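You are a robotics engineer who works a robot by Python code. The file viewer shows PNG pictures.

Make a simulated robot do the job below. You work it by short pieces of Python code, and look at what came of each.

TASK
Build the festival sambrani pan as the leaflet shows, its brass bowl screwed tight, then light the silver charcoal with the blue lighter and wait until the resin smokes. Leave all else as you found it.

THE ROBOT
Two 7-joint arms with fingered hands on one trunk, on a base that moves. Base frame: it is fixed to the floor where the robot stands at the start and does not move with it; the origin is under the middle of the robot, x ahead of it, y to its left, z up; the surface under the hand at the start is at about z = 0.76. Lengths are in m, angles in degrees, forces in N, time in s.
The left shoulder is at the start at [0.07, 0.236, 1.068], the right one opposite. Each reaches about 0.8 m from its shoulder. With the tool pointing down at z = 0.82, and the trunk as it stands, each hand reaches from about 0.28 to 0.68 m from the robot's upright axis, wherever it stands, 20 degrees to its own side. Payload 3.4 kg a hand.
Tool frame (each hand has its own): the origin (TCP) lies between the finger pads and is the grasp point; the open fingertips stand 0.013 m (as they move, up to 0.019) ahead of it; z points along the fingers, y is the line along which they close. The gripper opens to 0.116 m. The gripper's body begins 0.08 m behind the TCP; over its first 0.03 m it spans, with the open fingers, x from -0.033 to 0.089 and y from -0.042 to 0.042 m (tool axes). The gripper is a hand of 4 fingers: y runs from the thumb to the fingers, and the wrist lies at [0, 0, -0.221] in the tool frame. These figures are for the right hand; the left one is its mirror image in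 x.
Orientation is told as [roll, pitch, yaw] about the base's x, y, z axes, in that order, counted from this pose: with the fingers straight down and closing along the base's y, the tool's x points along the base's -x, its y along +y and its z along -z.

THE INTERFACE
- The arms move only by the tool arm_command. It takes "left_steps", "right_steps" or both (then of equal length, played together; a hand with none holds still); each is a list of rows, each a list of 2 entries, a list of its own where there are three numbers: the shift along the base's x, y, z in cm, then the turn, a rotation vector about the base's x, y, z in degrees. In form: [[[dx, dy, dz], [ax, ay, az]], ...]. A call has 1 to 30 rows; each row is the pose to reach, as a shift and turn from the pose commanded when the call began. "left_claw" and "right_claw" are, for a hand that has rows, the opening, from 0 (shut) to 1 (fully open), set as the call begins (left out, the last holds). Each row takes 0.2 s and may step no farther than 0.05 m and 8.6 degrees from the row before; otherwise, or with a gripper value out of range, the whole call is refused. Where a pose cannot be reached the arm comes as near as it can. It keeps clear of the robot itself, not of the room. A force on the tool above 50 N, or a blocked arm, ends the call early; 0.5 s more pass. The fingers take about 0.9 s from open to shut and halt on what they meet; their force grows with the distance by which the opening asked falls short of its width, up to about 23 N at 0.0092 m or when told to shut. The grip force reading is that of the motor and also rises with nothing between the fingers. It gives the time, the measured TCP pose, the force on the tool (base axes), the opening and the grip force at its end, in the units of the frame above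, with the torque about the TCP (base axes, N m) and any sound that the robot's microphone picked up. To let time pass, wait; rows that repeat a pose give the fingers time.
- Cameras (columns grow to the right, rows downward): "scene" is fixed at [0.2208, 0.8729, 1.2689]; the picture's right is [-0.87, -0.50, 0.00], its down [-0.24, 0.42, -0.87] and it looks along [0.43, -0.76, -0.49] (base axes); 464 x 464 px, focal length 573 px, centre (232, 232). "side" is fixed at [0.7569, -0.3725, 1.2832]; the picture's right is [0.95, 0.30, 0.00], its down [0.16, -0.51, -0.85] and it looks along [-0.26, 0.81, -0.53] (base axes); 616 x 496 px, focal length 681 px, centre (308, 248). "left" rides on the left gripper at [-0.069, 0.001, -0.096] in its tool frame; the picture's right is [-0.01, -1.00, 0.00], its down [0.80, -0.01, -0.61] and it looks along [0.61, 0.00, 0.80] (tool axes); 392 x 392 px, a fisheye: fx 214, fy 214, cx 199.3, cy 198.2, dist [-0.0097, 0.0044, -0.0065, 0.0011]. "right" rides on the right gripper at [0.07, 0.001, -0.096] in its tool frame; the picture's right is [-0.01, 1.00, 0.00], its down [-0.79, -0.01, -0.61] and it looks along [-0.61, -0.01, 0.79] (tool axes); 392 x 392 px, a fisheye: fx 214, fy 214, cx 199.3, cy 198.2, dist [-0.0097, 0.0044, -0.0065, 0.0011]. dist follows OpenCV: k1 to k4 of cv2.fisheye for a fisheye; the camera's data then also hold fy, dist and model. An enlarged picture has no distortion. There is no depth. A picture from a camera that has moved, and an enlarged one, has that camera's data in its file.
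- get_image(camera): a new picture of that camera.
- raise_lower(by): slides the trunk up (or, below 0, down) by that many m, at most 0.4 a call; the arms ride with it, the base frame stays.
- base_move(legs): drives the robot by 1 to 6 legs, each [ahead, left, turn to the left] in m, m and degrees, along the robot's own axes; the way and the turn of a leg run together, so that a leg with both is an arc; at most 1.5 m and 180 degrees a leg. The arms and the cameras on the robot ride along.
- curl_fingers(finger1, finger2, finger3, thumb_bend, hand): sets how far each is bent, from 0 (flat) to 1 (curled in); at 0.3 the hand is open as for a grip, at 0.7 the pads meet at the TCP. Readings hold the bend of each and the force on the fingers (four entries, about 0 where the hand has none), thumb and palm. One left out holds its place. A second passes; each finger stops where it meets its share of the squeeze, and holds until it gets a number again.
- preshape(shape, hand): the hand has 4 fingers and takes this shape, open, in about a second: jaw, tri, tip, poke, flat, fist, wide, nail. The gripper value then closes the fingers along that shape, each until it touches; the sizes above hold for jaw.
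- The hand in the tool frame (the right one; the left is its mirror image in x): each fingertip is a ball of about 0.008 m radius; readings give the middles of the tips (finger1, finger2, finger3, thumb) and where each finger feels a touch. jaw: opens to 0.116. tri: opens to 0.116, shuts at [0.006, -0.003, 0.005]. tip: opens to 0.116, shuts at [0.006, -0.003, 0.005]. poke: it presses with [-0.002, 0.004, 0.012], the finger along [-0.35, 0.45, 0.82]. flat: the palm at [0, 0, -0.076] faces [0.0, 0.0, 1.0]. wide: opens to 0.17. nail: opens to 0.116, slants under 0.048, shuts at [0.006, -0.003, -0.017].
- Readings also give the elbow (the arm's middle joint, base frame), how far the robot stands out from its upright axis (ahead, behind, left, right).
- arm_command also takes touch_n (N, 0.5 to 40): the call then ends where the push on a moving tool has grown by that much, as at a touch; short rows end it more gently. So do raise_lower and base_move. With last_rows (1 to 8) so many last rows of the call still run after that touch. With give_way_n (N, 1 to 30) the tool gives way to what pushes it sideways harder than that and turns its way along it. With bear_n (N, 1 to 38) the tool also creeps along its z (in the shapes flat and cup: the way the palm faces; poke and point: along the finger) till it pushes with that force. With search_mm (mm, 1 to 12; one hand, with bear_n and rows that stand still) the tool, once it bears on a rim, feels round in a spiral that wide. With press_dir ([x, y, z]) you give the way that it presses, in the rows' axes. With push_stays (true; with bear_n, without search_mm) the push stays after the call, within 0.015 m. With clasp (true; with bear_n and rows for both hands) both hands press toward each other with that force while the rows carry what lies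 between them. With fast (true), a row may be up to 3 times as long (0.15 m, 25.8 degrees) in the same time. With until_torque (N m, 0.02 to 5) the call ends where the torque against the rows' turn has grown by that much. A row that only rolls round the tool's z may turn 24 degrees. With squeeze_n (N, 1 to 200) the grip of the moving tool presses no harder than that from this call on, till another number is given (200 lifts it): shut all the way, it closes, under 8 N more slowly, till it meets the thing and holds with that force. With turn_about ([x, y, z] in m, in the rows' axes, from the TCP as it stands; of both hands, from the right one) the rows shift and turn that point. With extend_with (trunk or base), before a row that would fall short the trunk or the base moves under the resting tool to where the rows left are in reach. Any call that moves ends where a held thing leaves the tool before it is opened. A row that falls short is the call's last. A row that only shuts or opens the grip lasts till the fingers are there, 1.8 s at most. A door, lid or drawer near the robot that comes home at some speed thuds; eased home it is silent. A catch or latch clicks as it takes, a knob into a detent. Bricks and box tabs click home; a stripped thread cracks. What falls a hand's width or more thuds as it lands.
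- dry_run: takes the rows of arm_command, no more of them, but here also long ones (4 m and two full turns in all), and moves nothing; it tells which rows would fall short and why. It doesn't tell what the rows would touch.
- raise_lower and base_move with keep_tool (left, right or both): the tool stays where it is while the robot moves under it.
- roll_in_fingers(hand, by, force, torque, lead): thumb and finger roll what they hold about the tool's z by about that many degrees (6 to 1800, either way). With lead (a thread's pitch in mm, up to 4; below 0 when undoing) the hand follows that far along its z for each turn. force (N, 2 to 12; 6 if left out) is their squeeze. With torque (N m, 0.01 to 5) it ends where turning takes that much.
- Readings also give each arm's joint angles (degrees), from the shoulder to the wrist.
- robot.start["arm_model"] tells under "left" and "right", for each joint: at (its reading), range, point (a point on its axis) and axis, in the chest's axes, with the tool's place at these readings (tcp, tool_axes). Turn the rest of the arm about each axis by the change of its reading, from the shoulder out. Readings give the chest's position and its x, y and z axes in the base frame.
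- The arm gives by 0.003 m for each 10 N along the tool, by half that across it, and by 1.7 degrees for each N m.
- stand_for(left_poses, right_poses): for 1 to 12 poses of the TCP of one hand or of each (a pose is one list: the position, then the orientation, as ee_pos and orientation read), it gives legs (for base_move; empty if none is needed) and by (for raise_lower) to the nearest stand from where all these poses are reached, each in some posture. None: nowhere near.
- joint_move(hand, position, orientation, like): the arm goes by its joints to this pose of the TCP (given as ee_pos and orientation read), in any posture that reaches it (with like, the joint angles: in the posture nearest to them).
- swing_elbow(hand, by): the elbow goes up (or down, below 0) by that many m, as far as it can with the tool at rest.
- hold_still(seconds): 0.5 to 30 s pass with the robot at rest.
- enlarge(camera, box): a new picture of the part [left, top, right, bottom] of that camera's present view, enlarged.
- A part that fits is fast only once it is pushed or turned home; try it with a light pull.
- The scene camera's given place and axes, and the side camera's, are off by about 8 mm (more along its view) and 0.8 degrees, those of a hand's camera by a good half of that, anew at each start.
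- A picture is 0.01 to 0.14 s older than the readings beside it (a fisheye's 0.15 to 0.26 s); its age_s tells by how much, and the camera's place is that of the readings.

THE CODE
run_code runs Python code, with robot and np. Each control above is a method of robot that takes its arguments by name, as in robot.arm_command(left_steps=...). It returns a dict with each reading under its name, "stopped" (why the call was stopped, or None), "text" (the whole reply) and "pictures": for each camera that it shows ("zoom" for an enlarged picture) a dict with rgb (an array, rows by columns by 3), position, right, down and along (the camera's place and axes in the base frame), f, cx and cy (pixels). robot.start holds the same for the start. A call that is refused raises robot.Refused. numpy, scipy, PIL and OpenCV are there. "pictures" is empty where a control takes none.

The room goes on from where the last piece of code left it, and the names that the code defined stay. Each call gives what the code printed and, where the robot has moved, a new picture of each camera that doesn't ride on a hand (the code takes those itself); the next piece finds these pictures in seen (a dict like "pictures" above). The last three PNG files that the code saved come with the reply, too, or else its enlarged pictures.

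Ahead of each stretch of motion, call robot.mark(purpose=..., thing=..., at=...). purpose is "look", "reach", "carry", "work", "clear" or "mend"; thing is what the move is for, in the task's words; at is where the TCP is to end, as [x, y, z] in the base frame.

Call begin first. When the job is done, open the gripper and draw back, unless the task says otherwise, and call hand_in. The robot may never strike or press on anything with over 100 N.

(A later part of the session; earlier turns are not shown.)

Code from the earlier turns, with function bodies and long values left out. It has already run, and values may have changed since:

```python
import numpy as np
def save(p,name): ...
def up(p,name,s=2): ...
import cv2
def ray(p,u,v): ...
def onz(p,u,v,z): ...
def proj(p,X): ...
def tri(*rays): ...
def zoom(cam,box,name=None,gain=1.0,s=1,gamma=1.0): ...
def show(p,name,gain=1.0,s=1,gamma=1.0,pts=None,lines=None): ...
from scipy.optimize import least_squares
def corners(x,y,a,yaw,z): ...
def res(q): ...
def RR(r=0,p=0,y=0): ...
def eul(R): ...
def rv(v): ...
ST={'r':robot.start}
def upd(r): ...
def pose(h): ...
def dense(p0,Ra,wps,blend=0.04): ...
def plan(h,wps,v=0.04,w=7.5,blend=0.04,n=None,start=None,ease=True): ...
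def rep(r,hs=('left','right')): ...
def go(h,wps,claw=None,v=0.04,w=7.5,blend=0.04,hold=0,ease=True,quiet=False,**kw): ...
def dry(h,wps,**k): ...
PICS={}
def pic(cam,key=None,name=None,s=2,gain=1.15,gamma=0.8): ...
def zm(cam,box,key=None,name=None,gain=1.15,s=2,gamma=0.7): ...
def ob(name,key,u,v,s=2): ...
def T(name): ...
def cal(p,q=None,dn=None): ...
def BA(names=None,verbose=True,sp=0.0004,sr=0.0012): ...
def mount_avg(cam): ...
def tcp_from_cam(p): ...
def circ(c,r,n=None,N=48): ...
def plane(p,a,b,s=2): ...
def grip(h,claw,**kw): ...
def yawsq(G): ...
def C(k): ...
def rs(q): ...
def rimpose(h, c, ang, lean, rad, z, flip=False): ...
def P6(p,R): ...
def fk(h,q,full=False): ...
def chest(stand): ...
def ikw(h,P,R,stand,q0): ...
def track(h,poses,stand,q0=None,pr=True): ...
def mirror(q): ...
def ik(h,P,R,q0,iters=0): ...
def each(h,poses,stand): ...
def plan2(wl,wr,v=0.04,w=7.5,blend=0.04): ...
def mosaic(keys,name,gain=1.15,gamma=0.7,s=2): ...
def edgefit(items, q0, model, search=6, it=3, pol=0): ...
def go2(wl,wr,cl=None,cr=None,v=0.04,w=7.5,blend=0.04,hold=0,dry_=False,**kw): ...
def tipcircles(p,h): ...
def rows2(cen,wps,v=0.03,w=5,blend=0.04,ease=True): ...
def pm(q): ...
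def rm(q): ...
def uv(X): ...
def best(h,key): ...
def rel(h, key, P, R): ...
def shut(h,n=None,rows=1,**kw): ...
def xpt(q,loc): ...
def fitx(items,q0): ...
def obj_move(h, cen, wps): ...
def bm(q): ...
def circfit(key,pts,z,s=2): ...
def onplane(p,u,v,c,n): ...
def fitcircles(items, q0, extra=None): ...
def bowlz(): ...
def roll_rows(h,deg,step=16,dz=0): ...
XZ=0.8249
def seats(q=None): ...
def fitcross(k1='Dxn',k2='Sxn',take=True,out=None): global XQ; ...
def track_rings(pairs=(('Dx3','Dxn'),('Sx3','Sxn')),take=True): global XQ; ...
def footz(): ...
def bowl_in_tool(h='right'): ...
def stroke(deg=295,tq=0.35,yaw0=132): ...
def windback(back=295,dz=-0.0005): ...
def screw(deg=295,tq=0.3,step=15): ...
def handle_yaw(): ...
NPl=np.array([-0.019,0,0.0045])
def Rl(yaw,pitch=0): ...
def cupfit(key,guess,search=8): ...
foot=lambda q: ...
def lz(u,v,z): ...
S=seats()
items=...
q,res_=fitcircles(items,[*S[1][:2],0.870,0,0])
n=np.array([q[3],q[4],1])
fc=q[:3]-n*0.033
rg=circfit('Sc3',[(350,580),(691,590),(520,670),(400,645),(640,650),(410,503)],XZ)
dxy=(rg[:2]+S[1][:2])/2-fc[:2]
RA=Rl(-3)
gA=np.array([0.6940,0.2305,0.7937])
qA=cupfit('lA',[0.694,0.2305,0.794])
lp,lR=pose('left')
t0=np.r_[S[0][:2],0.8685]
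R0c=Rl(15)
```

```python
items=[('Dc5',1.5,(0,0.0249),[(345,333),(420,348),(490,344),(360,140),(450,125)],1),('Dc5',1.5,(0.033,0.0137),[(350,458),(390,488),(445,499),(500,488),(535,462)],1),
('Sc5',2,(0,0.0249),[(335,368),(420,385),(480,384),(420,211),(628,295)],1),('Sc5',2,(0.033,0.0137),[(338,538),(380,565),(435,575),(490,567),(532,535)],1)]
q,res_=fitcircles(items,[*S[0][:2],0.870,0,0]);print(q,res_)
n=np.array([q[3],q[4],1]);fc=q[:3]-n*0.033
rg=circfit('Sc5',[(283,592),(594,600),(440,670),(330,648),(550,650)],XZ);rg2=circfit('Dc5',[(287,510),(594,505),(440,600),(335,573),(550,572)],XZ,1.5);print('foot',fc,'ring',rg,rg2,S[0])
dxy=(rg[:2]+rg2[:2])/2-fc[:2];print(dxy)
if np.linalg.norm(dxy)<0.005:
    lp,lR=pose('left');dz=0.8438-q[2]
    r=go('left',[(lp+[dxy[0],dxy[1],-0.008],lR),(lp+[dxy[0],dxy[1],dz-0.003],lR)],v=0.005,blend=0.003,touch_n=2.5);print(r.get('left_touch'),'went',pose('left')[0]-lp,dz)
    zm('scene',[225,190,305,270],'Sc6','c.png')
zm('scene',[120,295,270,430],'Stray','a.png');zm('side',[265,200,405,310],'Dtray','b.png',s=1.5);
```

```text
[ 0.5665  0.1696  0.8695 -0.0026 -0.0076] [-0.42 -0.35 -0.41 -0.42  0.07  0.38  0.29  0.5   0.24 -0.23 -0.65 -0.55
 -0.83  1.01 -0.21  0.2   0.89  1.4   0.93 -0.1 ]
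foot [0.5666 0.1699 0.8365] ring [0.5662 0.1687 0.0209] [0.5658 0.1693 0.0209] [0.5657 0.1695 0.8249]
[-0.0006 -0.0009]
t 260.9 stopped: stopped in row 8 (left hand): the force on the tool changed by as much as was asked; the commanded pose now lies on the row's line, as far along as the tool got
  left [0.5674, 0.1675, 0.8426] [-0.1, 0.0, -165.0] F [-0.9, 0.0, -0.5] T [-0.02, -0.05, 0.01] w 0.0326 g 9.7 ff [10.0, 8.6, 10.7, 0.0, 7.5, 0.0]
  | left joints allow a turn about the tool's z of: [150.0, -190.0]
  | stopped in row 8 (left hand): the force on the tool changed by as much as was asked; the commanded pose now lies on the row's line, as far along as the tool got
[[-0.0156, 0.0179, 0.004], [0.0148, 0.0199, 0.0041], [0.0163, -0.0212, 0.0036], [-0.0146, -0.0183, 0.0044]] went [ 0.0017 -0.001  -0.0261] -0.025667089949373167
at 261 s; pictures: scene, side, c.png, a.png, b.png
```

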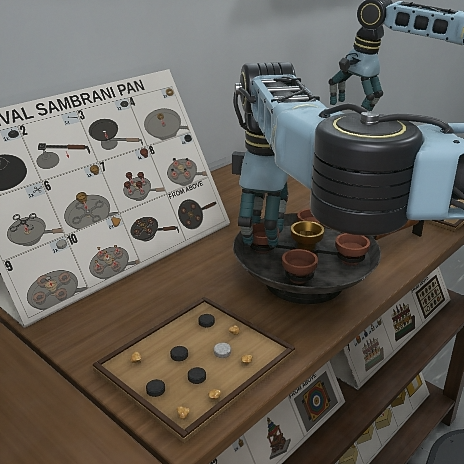

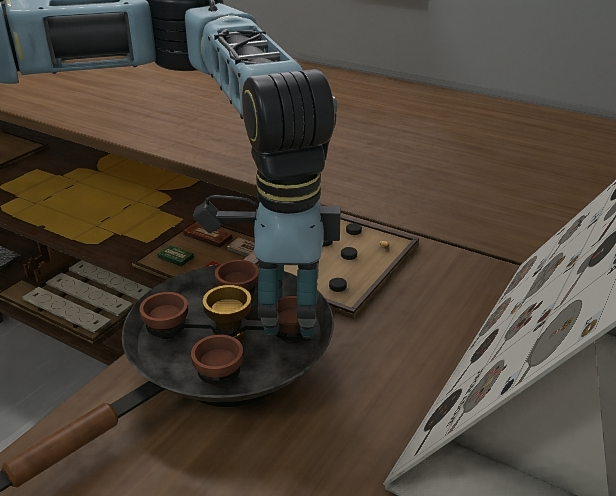

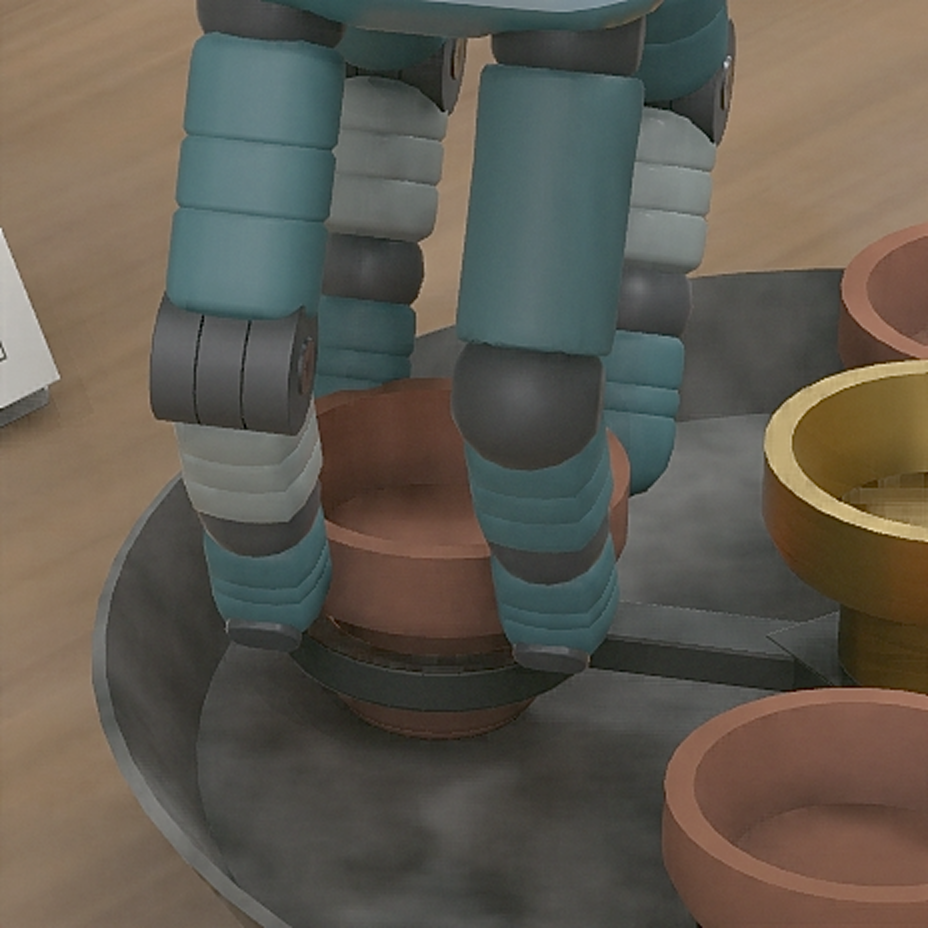

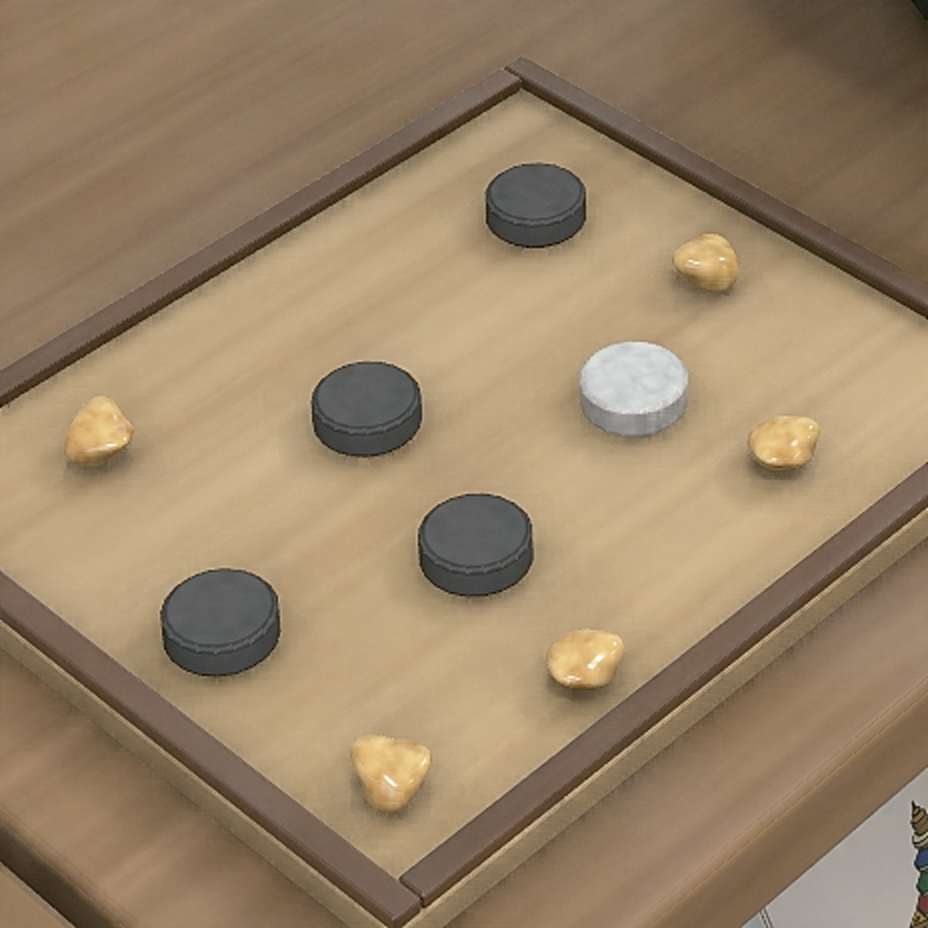

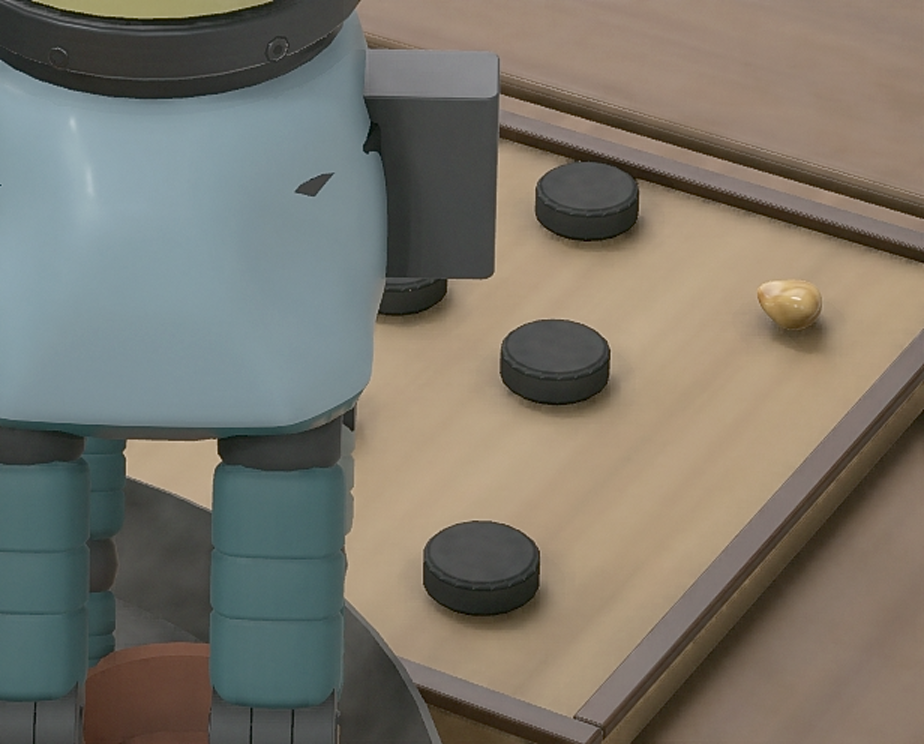

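```python
DISC={}
for n,a,b in [('k1',(536,193),('Dt1',666,511)),('k2',(367,395),('Dt1',736,321)),('k3',(476,529),('Dt1',585,239)),('k4',(220,605),('Dt1',766,170)),('ag',(634,374),('Dt1',495,365))]:
    X,e=tri(ray(C('Stray'),a[0]/2,a[1]/2),ray(C(b[0]),b[1]/1.5,b[2]/1.5));DISC[n]=X;print(n,X,e)
X=DISC['k4'];print('dia',np.linalg.norm(onz(C('Stray'),161/2,610/2,X[2])-onz(C('Stray'),280/2,606/2,X[2])))
for z in (0.767,0.768,0.769): print(z,np.linalg.norm(onz(C('Stray'),220/2,676/2,z)[:2]-X[:2]))
RES={}
for n,a,b in [('r1',(707,262),('Dt1',462,477)),('r2',(784,443),('Dt1',341,338)),('r3',(585,659),('Dt1',460,182)),('r4',(391,770),('Dt1',581,107)),('r5',(99,431),('Dtray',790,304))]:
    X,e=tri(ray(C('Stray'),a[0]/2,a[1]/2),ray(C(b[0]),b[1]/1.5,b[2]/1.5));RES[n]=X;print(n,X,e)
S=seats();print(S)
```

```text
k1 [0.5738 0.3248 0.7759] [0.0001, 0.0001]
k2 [0.5688 0.4    0.7757] [0.0001, 0.0001]
k3 [0.5272 0.4228 0.7759] [0.0002, 0.0002]
k4 [0.5589 0.4651 0.7761] [0.0003, 0.0003]
ag [0.5234 0.3669 0.7756] [0.0002, 0.0002]
dia 0.022993387428522683
0.767 0.009517787240761518
0.768 0.010517455608842877
0.769 0.011519167914052606
r1 [0.529  0.3256 0.7744] [0.0, 0.0]
r2 [0.4867 0.3688 0.7741] [0.0001, 0.0001]
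r3 [0.4911 0.4409 0.7741] [0.0001, 0.0001]
r4 [0.5079 0.4827 0.7744] [0.0002, 0.0002]
r5 [0.6113 0.4353 0.7744] [0.0006, 0.0006]
[array([0.5657, 0.1695, 0.8249]), array([0.4822, 0.2172, 0.8249]), array([0.4345, 0.1337, 0.8249]), array([0.5179, 0.086 , 0.8249])]
at 261 s; pictures: none, as the robot has not moved
```

```python
import inspect
print(pose('left'),pose('right'))
print(DISC,RES,seats())
```

```text
(array([0.5674, 0.1675, 0.8426]), array([[ 0.9659,  0.2588, -0.0005],
       [ 0.2588, -0.9659,  0.0017],
       [-0.    , -0.0017, -1.    ]])) (array([ 0.6533, -0.4872,  0.8598]), array([[ 0.2334,  0.9581,  0.1662],
       [ 0.9723, -0.2318, -0.0293],
       [ 0.0105,  0.1685, -0.9856]]))
{'k1': array([0.5738, 0.3248, 0.7759]), 'k2': array([0.5688, 0.4   , 0.7757]), 'k3': array([0.5272, 0.4228, 0.7759]), 'k4': array([0.5589, 0.4651, 0.7761]), 'ag': array([0.5234, 0.3669, 0.7756])} {'r1': array([0.529 , 0.3256, 0.7744]), 'r2': array([0.4867, 0.3688, 0.7741]), 'r3': array([0.4911, 0.4409, 0.7741]), 'r4': array([0.5079, 0.4827, 0.7744]), 'r5': array([0.6113, 0.4353, 0.7744])} [array([0.5657, 0.1695, 0.8249]), array([0.4822, 0.2172, 0.8249]), array([0.4345, 0.1337, 0.8249]), array([0.5179, 0.086 , 0.8249])]
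at 261 s; pictures: none, as the robot has not moved
```

```python
pic('side','s_a','a.png',s=1.5)
pic('scene','c_a','b.png',s=2)
pic('right','r_a','c.png',s=2)
print(ST['r'].keys())
print(robot.start.keys())
```

```text
dict_keys(['stopped', 'text', 'time_s', 'left_ee_pos', 'left_orientation', 'left_ft_force', 'left_torque', 'left_gripper_width', 'left_gripper_force', 'left_shape', 'left_bend', 'left_finger forces', 'left_fingertips', 'left_joint angles', 'left_elbow', 'right_ee_pos', 'right_orientation', 'right_ft_force', 'right_torque', 'right_gripper_width', 'right_gripper_force', 'right_shape', 'right_bend', 'right_finger forces', 'right_fingertips', 'right_joint angles', 'right_elbow', 'trunk travel left (down, up)', 'robot x, y, heading', 'stands out', 'chest position', 'chest axes', 'pictures', 'arm_model', "right joints allow a turn about the tool's z of", 'left_mean force', 'right_mean force', 'right_touch', "left joints allow a turn about the tool's z of", 'left_touch', 'stopped in row 7 (right hand)', 'stopped in row 9 (right hand)', 'stopped in row 16 (right hand)', 'stopped in row 7 (left hand)', 'stopped in row 8 (right hand)', 'stopped in row 8 (left hand)'])
dict_keys(['stopped', 'text', 'time_s', 'left_ee_pos', 'left_orientation', 'left_ft_force', 'left_torque', 'left_gripper_width', 'left_gripper_force', 'left_shape', 'left_bend', 'left_finger forces', 'left_fingertips', 'left_joint angles', 'left_elbow', 'right_ee_pos', 'right_orientation', 'right_ft_force', 'right_torque', 'right_gripper_width', 'right_gripper_force', 'right_shape', 'right_bend', 'right_finger forces', 'right_fingertips', 'right_joint angles', 'right_elbow', 'trunk travel left (down, up)', 'robot x, y, heading', 'stands out', 'chest position', 'chest axes', 'pictures', 'arm_model'])
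at 261 s; pictures: a.png, b.png, c.png
```

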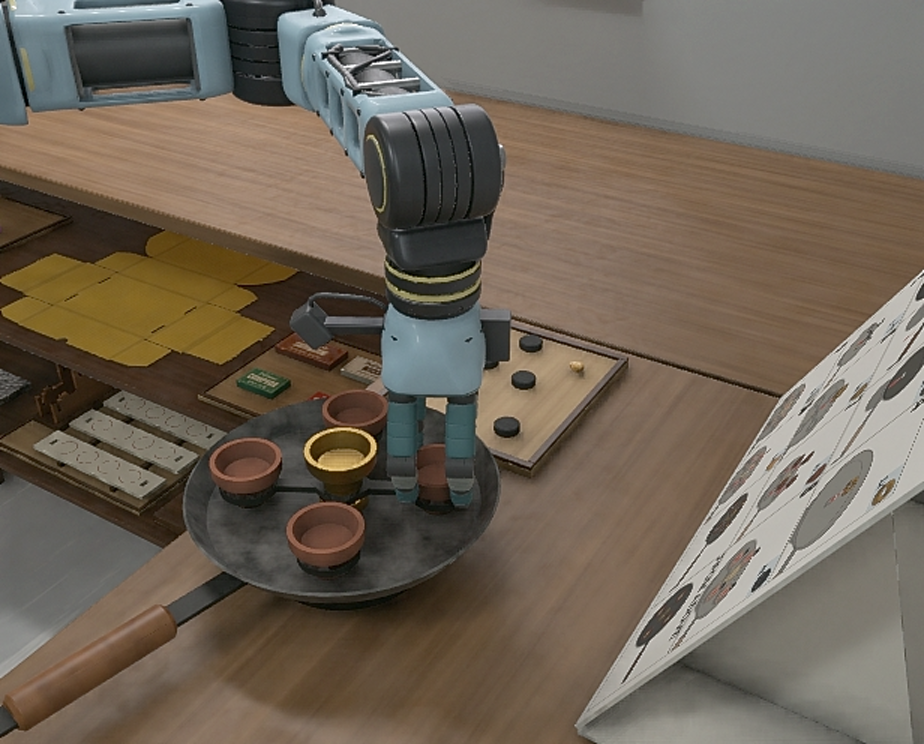

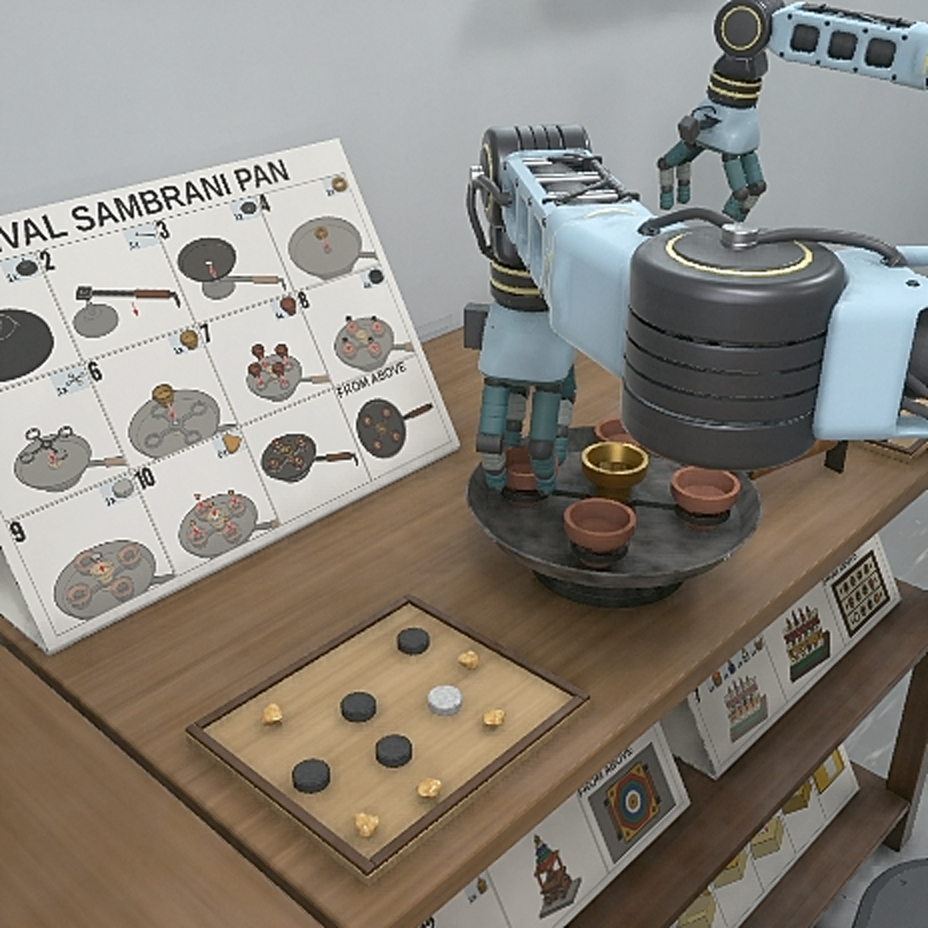

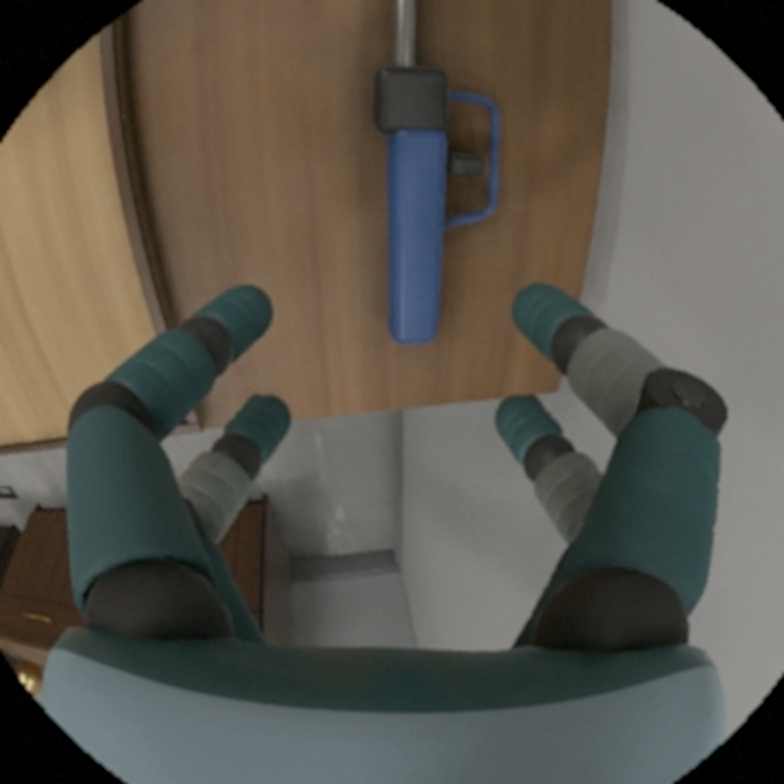

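```python
zm('right',[160,10,290,190],'r_l1','a.png',gain=1.3,s=2)
zm('scene',[160,130,230,240],'c_l1','b.png',gain=1.1,s=2,gamma=1)
zm('scene',[70,200,190,290],'c_l2','c.png',gain=1.1,s=2,gamma=1)
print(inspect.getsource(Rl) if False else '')
```

```text
at 261 s; pictures: a.png, b.png, c.png
```

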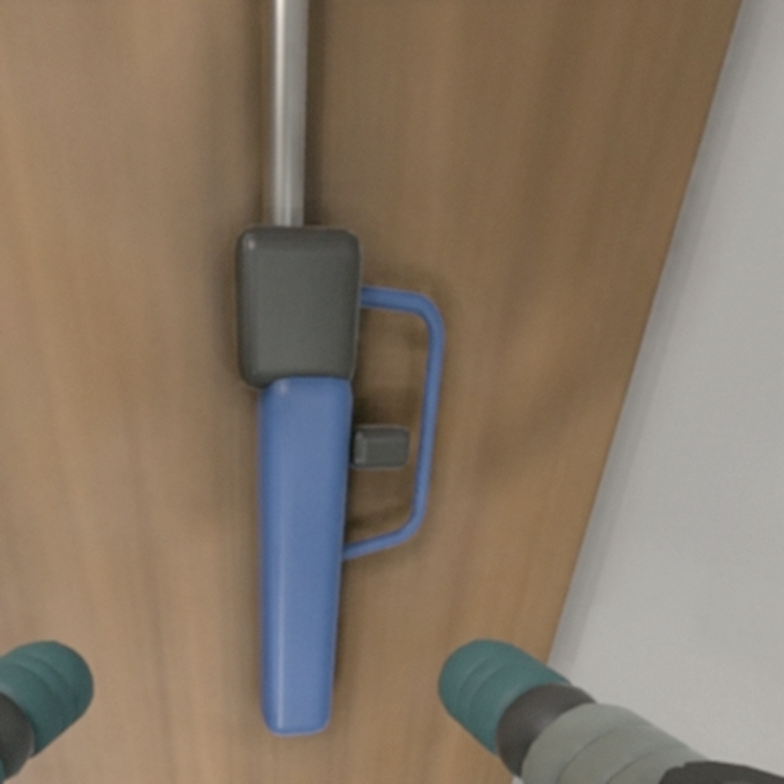

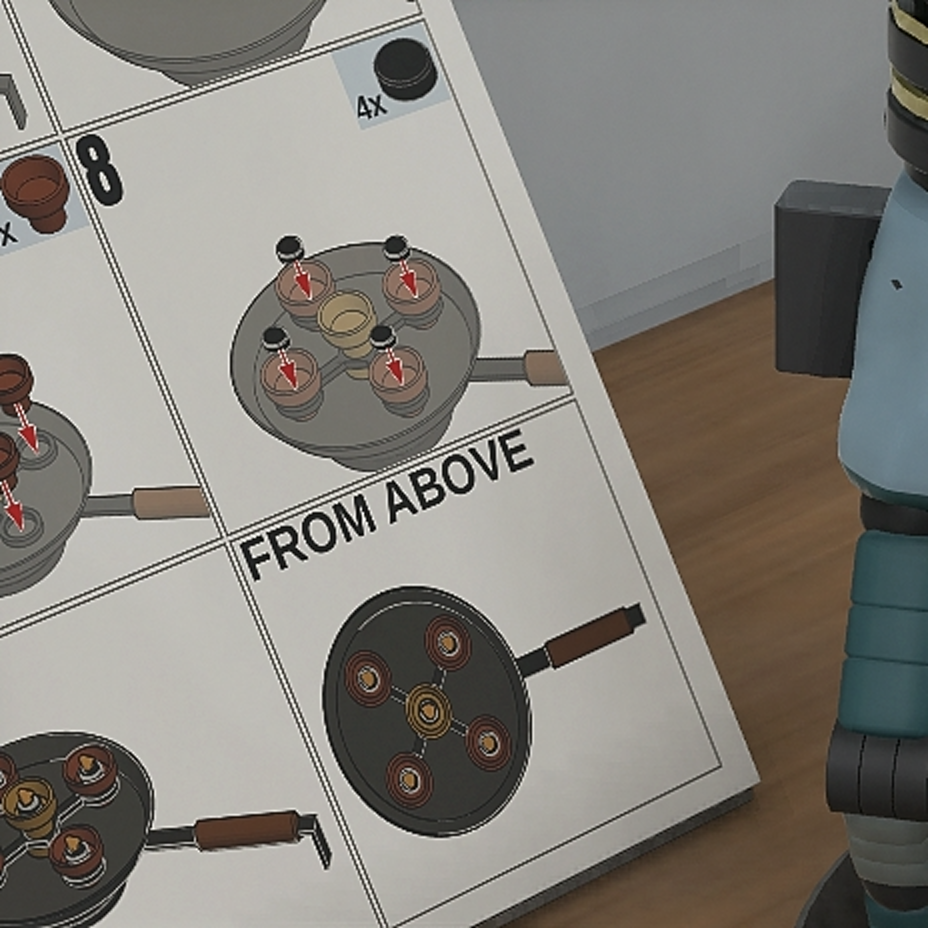

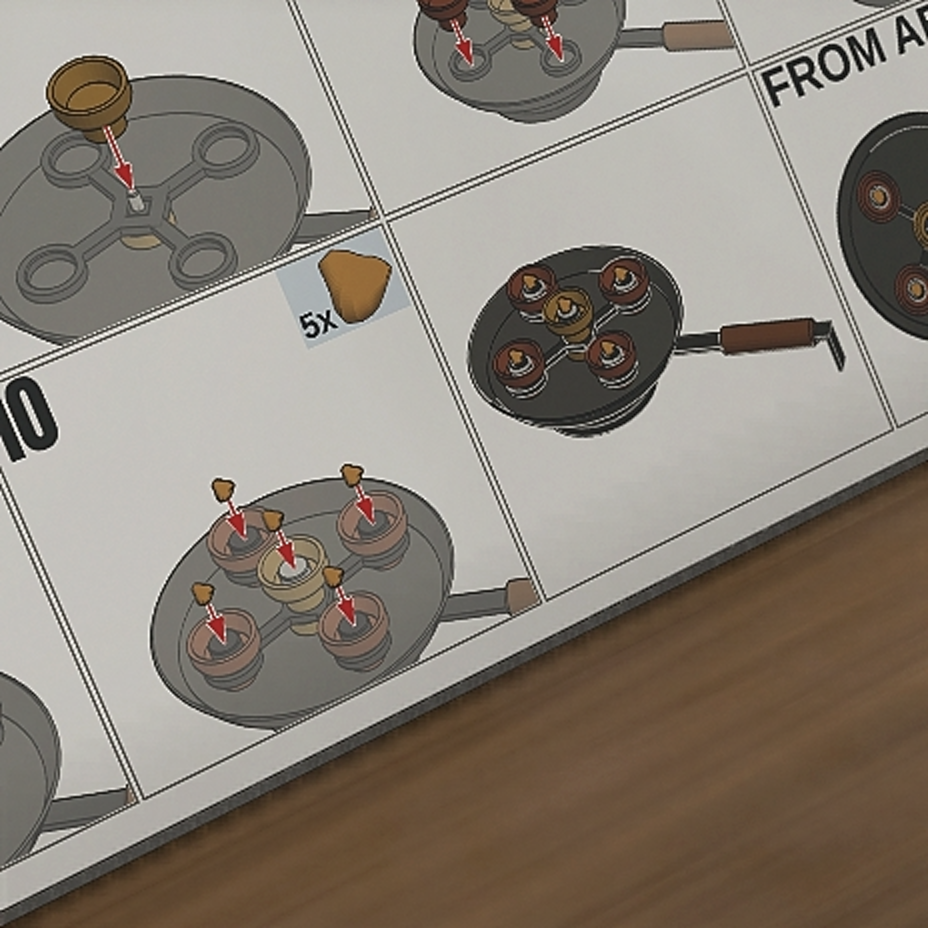

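```python
stand=(0.0588,0,0,1.063)
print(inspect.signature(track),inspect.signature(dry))
def TP(X,R,o=NPl): return np.array(X)-R@np.array(o)
S=seats()
for az in (0,15,-15):
    R=Rl(az,-25)
    print('az',az,np.round(R,2).tolist())
    ps=[(TP([*DISC[k][:2],0.777],R),R) for k in DISC]+[(TP([*s[:2],0.853],R),R) for s in S]
    each('left',ps,stand)
```

```text
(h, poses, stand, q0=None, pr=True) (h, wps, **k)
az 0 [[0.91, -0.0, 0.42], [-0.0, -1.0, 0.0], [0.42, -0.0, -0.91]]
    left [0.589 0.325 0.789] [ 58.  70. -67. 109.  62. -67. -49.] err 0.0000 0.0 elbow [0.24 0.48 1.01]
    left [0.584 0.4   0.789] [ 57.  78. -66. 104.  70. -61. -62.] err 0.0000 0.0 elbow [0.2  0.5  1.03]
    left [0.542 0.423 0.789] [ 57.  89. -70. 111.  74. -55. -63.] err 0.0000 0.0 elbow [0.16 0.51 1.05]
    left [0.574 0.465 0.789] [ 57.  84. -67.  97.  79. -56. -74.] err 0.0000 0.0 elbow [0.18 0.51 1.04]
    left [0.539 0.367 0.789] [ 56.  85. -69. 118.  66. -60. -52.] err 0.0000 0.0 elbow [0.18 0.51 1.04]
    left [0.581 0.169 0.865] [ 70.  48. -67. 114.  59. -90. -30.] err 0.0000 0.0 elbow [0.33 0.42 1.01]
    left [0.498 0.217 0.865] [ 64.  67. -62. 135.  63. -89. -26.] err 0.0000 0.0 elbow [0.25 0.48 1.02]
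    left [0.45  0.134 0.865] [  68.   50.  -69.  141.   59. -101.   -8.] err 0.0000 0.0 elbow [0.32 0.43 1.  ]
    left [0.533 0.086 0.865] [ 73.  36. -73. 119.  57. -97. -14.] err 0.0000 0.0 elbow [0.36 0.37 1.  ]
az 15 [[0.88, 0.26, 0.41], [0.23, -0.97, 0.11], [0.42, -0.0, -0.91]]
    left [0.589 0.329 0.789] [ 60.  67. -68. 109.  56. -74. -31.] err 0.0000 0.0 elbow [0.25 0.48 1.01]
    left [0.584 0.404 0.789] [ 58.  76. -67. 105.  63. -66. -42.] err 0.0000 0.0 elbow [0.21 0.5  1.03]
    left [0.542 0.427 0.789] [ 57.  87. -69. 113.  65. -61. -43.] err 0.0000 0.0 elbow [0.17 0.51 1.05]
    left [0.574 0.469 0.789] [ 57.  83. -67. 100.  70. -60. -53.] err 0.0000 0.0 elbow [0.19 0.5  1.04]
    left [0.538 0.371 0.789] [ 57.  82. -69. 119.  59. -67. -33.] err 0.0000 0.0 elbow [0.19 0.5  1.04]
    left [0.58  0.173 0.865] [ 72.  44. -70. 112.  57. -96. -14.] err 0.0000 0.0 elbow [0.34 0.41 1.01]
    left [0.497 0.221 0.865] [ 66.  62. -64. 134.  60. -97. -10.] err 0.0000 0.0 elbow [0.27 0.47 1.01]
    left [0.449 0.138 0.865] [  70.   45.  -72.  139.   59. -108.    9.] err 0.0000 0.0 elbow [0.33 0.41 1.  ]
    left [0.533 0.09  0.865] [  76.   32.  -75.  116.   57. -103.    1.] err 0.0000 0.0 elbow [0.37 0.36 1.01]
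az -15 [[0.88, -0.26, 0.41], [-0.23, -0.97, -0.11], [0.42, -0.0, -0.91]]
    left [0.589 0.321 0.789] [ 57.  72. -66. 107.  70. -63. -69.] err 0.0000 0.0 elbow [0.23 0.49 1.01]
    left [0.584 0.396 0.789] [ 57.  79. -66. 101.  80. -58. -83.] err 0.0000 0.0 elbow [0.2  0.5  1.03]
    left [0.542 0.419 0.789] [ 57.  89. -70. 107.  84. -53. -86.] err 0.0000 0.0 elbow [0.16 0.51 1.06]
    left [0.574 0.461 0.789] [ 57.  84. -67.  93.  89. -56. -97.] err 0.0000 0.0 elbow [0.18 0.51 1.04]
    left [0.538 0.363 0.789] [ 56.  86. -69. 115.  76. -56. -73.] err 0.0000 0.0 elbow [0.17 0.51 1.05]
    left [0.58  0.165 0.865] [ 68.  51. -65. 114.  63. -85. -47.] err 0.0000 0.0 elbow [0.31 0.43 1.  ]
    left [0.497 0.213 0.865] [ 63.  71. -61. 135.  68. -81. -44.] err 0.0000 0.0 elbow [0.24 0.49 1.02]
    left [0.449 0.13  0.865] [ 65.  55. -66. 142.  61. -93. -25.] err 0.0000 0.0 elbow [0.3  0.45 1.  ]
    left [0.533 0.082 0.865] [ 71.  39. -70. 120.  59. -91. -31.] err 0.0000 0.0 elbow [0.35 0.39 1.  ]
at 261 s; pictures: none, as the robot has not moved
```

```python
p,R=pose('left')
robot.mark(purpose='clear',thing='clay cup',at=list(p+[0,0,0.05]))
grip('left',0.46)
R1=Rl(0,-25)
OFF=np.array([0.0013,-0.0024,0])
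D=DISC['k1']+OFF
hov=TP([D[0],D[1],0.777+0.035],R1)
robot.mark(purpose='reach',thing='black charcoal disc',at=list(TP([D[0],D[1],0.777],R1)))
go('left',[(p+[0,0,0.035],R),(p+[0.005,0.02,0.055],Rl(13,-4)),(hov+[0,-0.01,0.065],Rl(3,-20)),(hov,R1)],hold=1,blend=0.03)
pic('left','l_k1','a.png')
print(ST['r']['left_fingertips'])
```

```text
t 262.1 stopped: None
  left [0.5673, 0.1674, 0.8428] [-0.1, 0.0, -165.0] F [0.3, -0.7, 0.9] T [0.0, 0.01, -0.04] w 0.053 g 0.2 ff [0.1, 0.0, 0.0, 0.0, 0.1, 0.1]
  | left joints allow a turn about the tool's z of: [150.0, -190.0]
  tips [[-0.0194, 0.0341, 0.0049], [0.0192, 0.035, 0.0057], [0.0192, -0.0353, 0.0062], [-0.0179, -0.0355, 0.004]]
t 264.3 stopped: None
  left [0.5879, 0.3232, 0.8225] [0.1, 25.1, -179.8] F [-0.1, -0.2, 0.0] T [-0.03, -0.01, -0.03] w 0.0531 g 0.0 ff [0.1, 0.0, 0.0, 0.0, 0.0, 0.1]
  | left joints allow a turn about the tool's z of: [120.0, -220.0]
[[-0.0194, 0.0341, 0.0049], [0.0192, 0.035, 0.0057], [0.0192, -0.0353, 0.0062], [-0.0179, -0.0355, 0.004]]
at 264 s; pictures: scene, side, a.png
```

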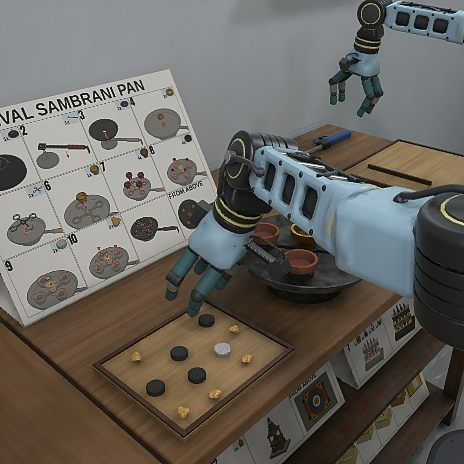

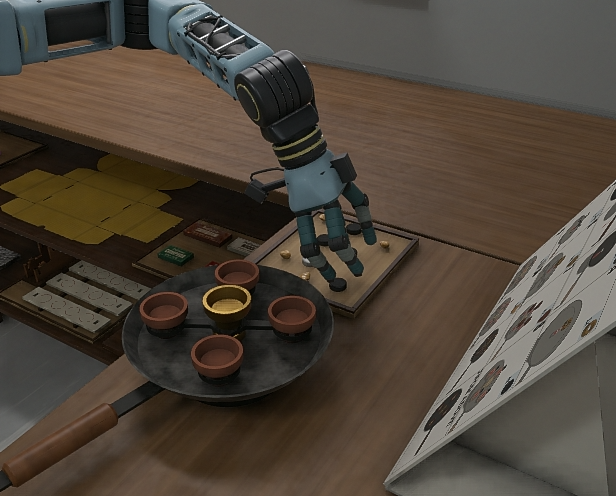

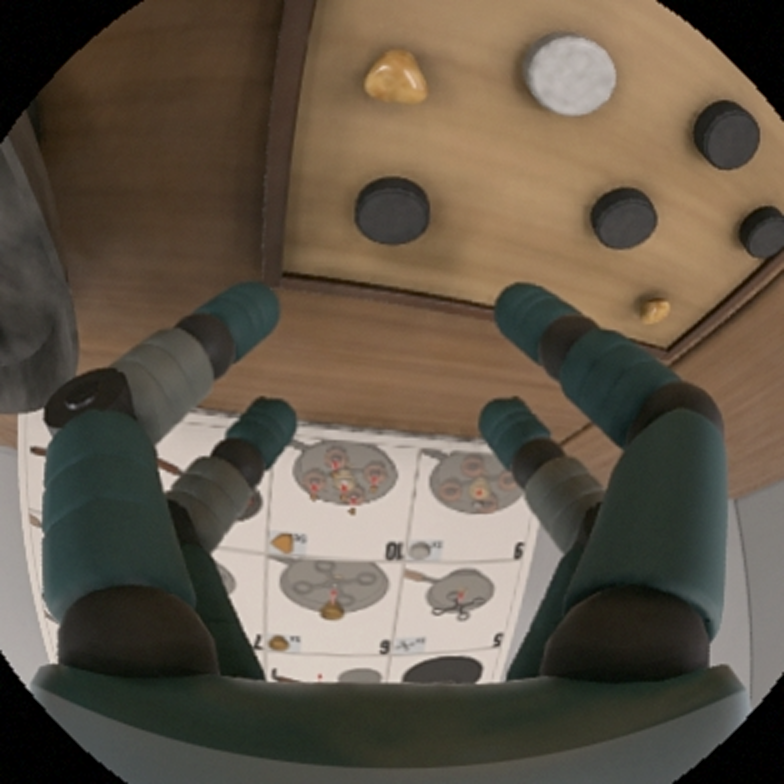

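```python
def boxat(cam,X,half,key=None):
    p=PICS[key] if key else pic(cam)
    u=proj(cal(p),X);W=np.asarray(p['rgb']).shape
    b=[int(round(x)) for x in (u[0]-half,u[1]-half,u[0]+half,u[1]+half)]
    b=[max(b[0],0),max(b[1],0),min(b[2],W[1]),min(b[3],W[0])]
    return b
def discmask(key,X,dark=True):
    p=C(key);a=cv2.GaussianBlur(np.asarray(p['rgb']).astype(np.float32),(0,0),1.0)
    sat=(a[...,0]-a[...,2])/(a.sum(2)+1)*3
    u=proj(p,X);m=(sat<0.22).astype(np.uint8)
    n,lab=cv2.connectedComponents(m);l=lab[int(u[1]),int(u[0])]
    c=max(cv2.findContours((lab==l).astype(np.uint8),cv2.RETR_EXTERNAL,cv2.CHAIN_APPROX_NONE)[0],key=len)[:,0,:].astype(float)+0.5
    return c
def cylsil(p,q,z0_,h,r):
    P_=np.array([proj(p,X) for X in list(circ([q[0],q[1],z0_],r,N=36))+list(circ([q[0],q[1],z0_+h],r,N=36))],np.float32)
    return cv2.convexHull(P_)
def discfit(key,X,z0_=0.768,h=0.008,free=False):
    p=C(key);c=discmask(key,X)[::8]
    def rs(q):
        H=cylsil(p,q,z0_,q[3] if free else h,q[2]);return [cv2.pointPolygonTest(H,(float(a),float(b)),True) for a,b in c]
    f=least_squares(rs,[X[0],X[1],0.0115,h],x_scale=0.001,diff_step=None,loss='soft_l1',jac=lambda q:np.array([(np.array(rs(q+e))-np.array(rs(q-e)))/2e-4 for e in np.eye(4)*1e-4]).T)
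    return f.x,float(np.median(np.abs(f.fun)))
zm('left',boxat('left',D,34,'l_k1'),'z_k1','a.png')
q,e=discfit('z_k1',D,free=True);print(q,e,D)
show(C('z_k1'),'a.png',1.3,2,0.7,lines=[circ([q[0],q[1],0.768],q[2]),circ([q[0],q[1],0.768+q[3]],q[2])])
zm('side',boxat('side',DISC['k1'],30),'zs_k1','b.png',s=1.5)
zm('scene',boxat('scene',DISC['k1'],30),'zc_k1','c.png',s=1.5)
for k in('zs_k1','zc_k1'):
    try: print(discfit(k,DISC['k1'],z0_=0.7685,free=True))
    except Exception as ex: print(ex)
```

```text
[0.5766 0.3243 0.0117 0.0012] 1.4424883834497793 [0.5751 0.3224 0.7759]
(array([0.5526, 0.303 , 0.0178, 0.052 ]), 34.28700232127492)
(array([0.5746, 0.3238, 0.011 , 0.0061]), 0.31503470974127556)
at 264 s; pictures: a.png, b.png, c.png
```

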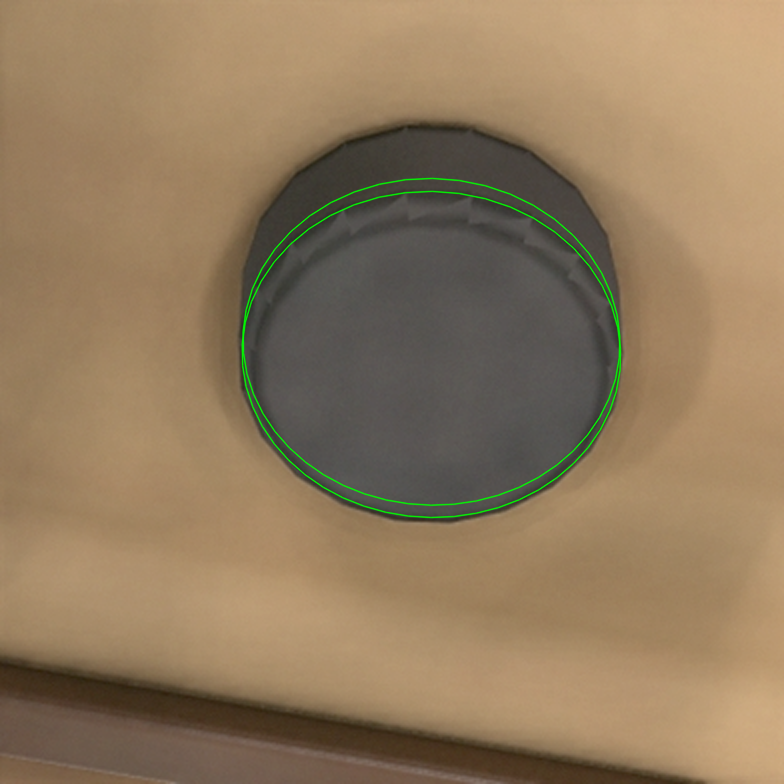

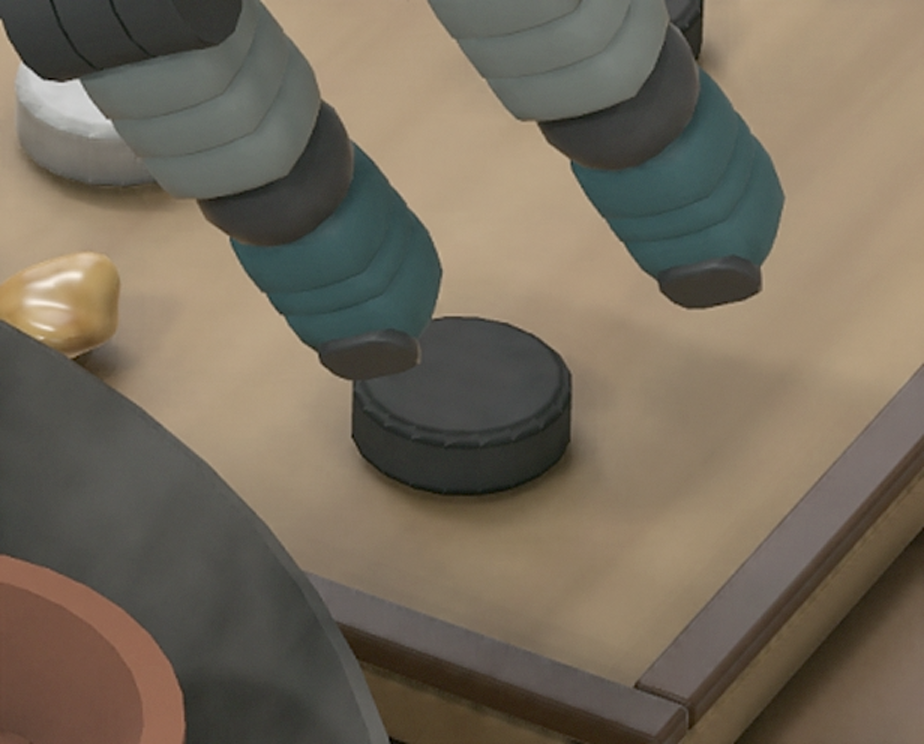

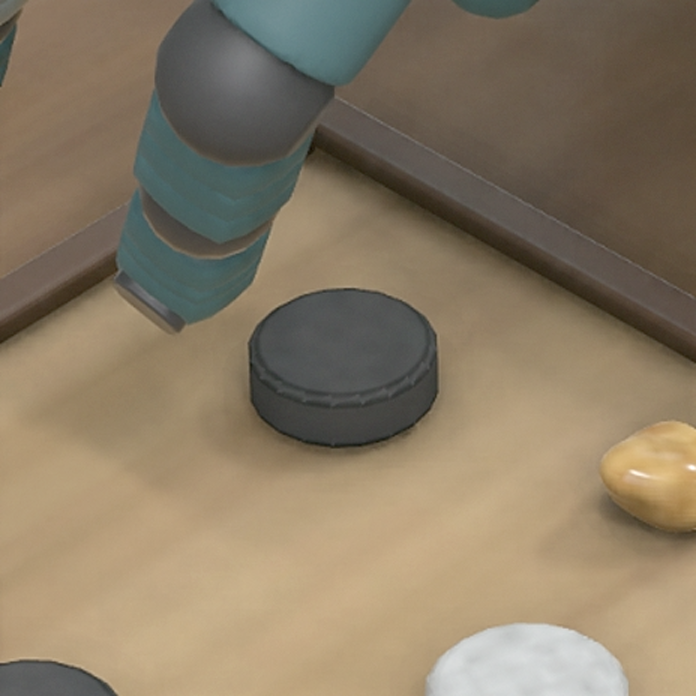

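```python
def discmask(key,X):
    p=C(key);a=cv2.GaussianBlur(np.asarray(p['rgb']).astype(np.float32),(0,0),1.0)
    s=a[...,0]-a[...,2];u=proj(p,X);s0=np.median(s[int(u[1])-5:int(u[1])+6,int(u[0])-5:int(u[0])+6]);s1=np.percentile(s,60)
    m=(s<s0+0.5*(s1-s0)).astype(np.uint8);m=cv2.morphologyEx(m,cv2.MORPH_OPEN,np.ones((5,5),np.uint8))
    n,lab=cv2.connectedComponents(m);l=lab[int(u[1]),int(u[0])]
    return max(cv2.findContours((lab==l).astype(np.uint8),cv2.RETR_EXTERNAL,cv2.CHAIN_APPROX_NONE)[0],key=len)[:,0,:].astype(float)+0.5
for zz in(0.766,0.768,0.770):
    q,e=discfit('z_k1',D,z0_=zz,free=True);print(zz,q,e)
q,e=discfit('z_k1',D,z0_=0.768,free=True)
show(C('z_k1'),'a.png',1.3,2,0.7,lines=[circ([q[0],q[1],0.768],q[2]),circ([q[0],q[1],0.768+q[3]],q[2])])
print(discfit('zc_k1',DISC['k1'],z0_=0.7685,free=True))
print(pose('left')[0],tcp_from_cam(PICS['z_k1'])[0],tcp_from_cam(PICS['l_k1'])[0])
```

```text
0.766 [0.5745 0.3242 0.0116 0.0061] 0.28760164888796025
0.768 [0.573  0.3242 0.0114 0.006 ] 0.2881341396022883
0.77 [0.5715 0.3242 0.0112 0.0059] 0.28810811117681046
(array([0.5744, 0.3243, 0.0113, 0.0065]), 0.36615418835483493)
[0.5879 0.3232 0.8225] [0.5874 0.3233 0.8226] [0.5874 0.3233 0.8226]
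at 264 s; pictures: a.png
```

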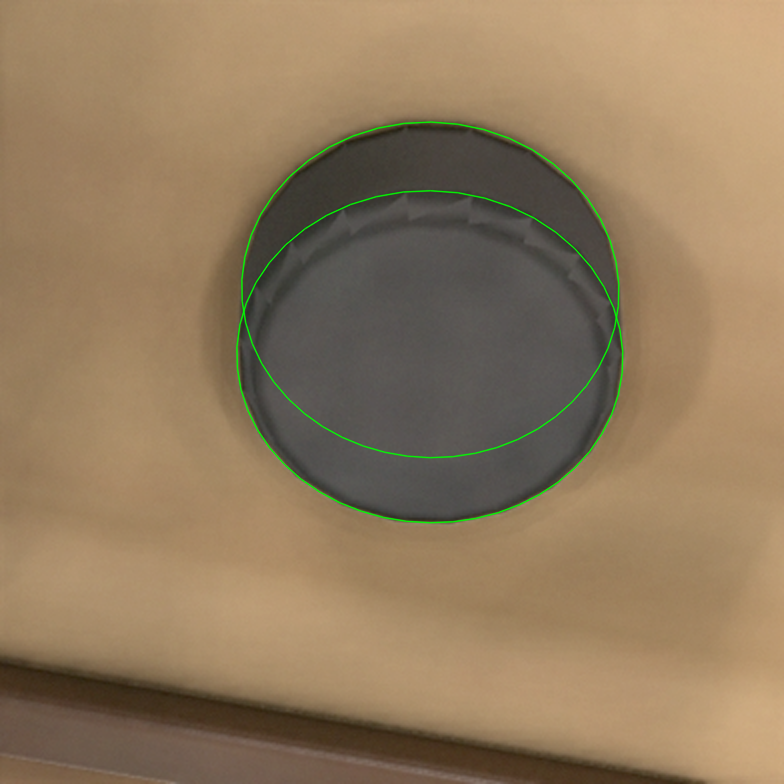

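```python
def touchdown(h,n=8,step=0.07,tn=1.8):
    r=upd(robot.arm_command(**{h+'_steps':[[[0,0,-step*(i+1)],[0,0,0]] for i in range(n)]},touch_n=tn));rep(r,(h,));return r
def NPpos(h='left'):
    p,R=pose(h);t=np.array(ST['r'][h+'_fingertips']);return p+R@((t[0]+t[3])/2)
Pt,Rt=rel('left','z_k1',TP([0.5737,0.3238,0.7785],R1),R1)
p,_=pose('left')
go('left',[(Pt,Rt)],claw=0.29,v=0.015)
touchdown('left')
print(NPpos())
pic('left','l_k1b','a.png')
zm('side',boxat('side',DISC['k1'],35),None,'b.png',s=1.5)
zm('scene',boxat('scene',DISC['k1'],30),None,'c.png',s=1.5)
```

```text
t 265.8 stopped: None
  left [0.5905, 0.3249, 0.7914] [0.1, 24.9, 179.8] F [-0.7, 0.4, -1.4] T [-0.01, -0.03, 0.03] w 0.0337 g 0.1 ff [0.0, 0.0, 0.0, 0.1, 0.0, 0.0]
  | left joints allow a turn about the tool's z of: [120.0, -220.0]
t 267.3 stopped: stopped in row 5 (left hand): the force on the tool changed by as much as was asked; the commanded pose now lies on the row's line, as far along as the tool got
  left [0.5889, 0.3235, 0.7895] [0.1, 24.9, 179.9] F [1.5, -0.5, 1.8] T [-0.03, 0.06, -0.03] w 0.0351 g 0.0 ff [1.7, 0.0, 0.1, 0.0, 0.0, 0.0]
  | left joints allow a turn about the tool's z of: [120.0, -220.0]
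  | stopped in row 5 (left hand): the force on the tool changed by as much as was asked; the commanded pose now lies on the row's line, as far along as the tool got
[0.5742 0.3236 0.7775]
at 267 s; pictures: scene, side, a.png, b.png, c.png
```

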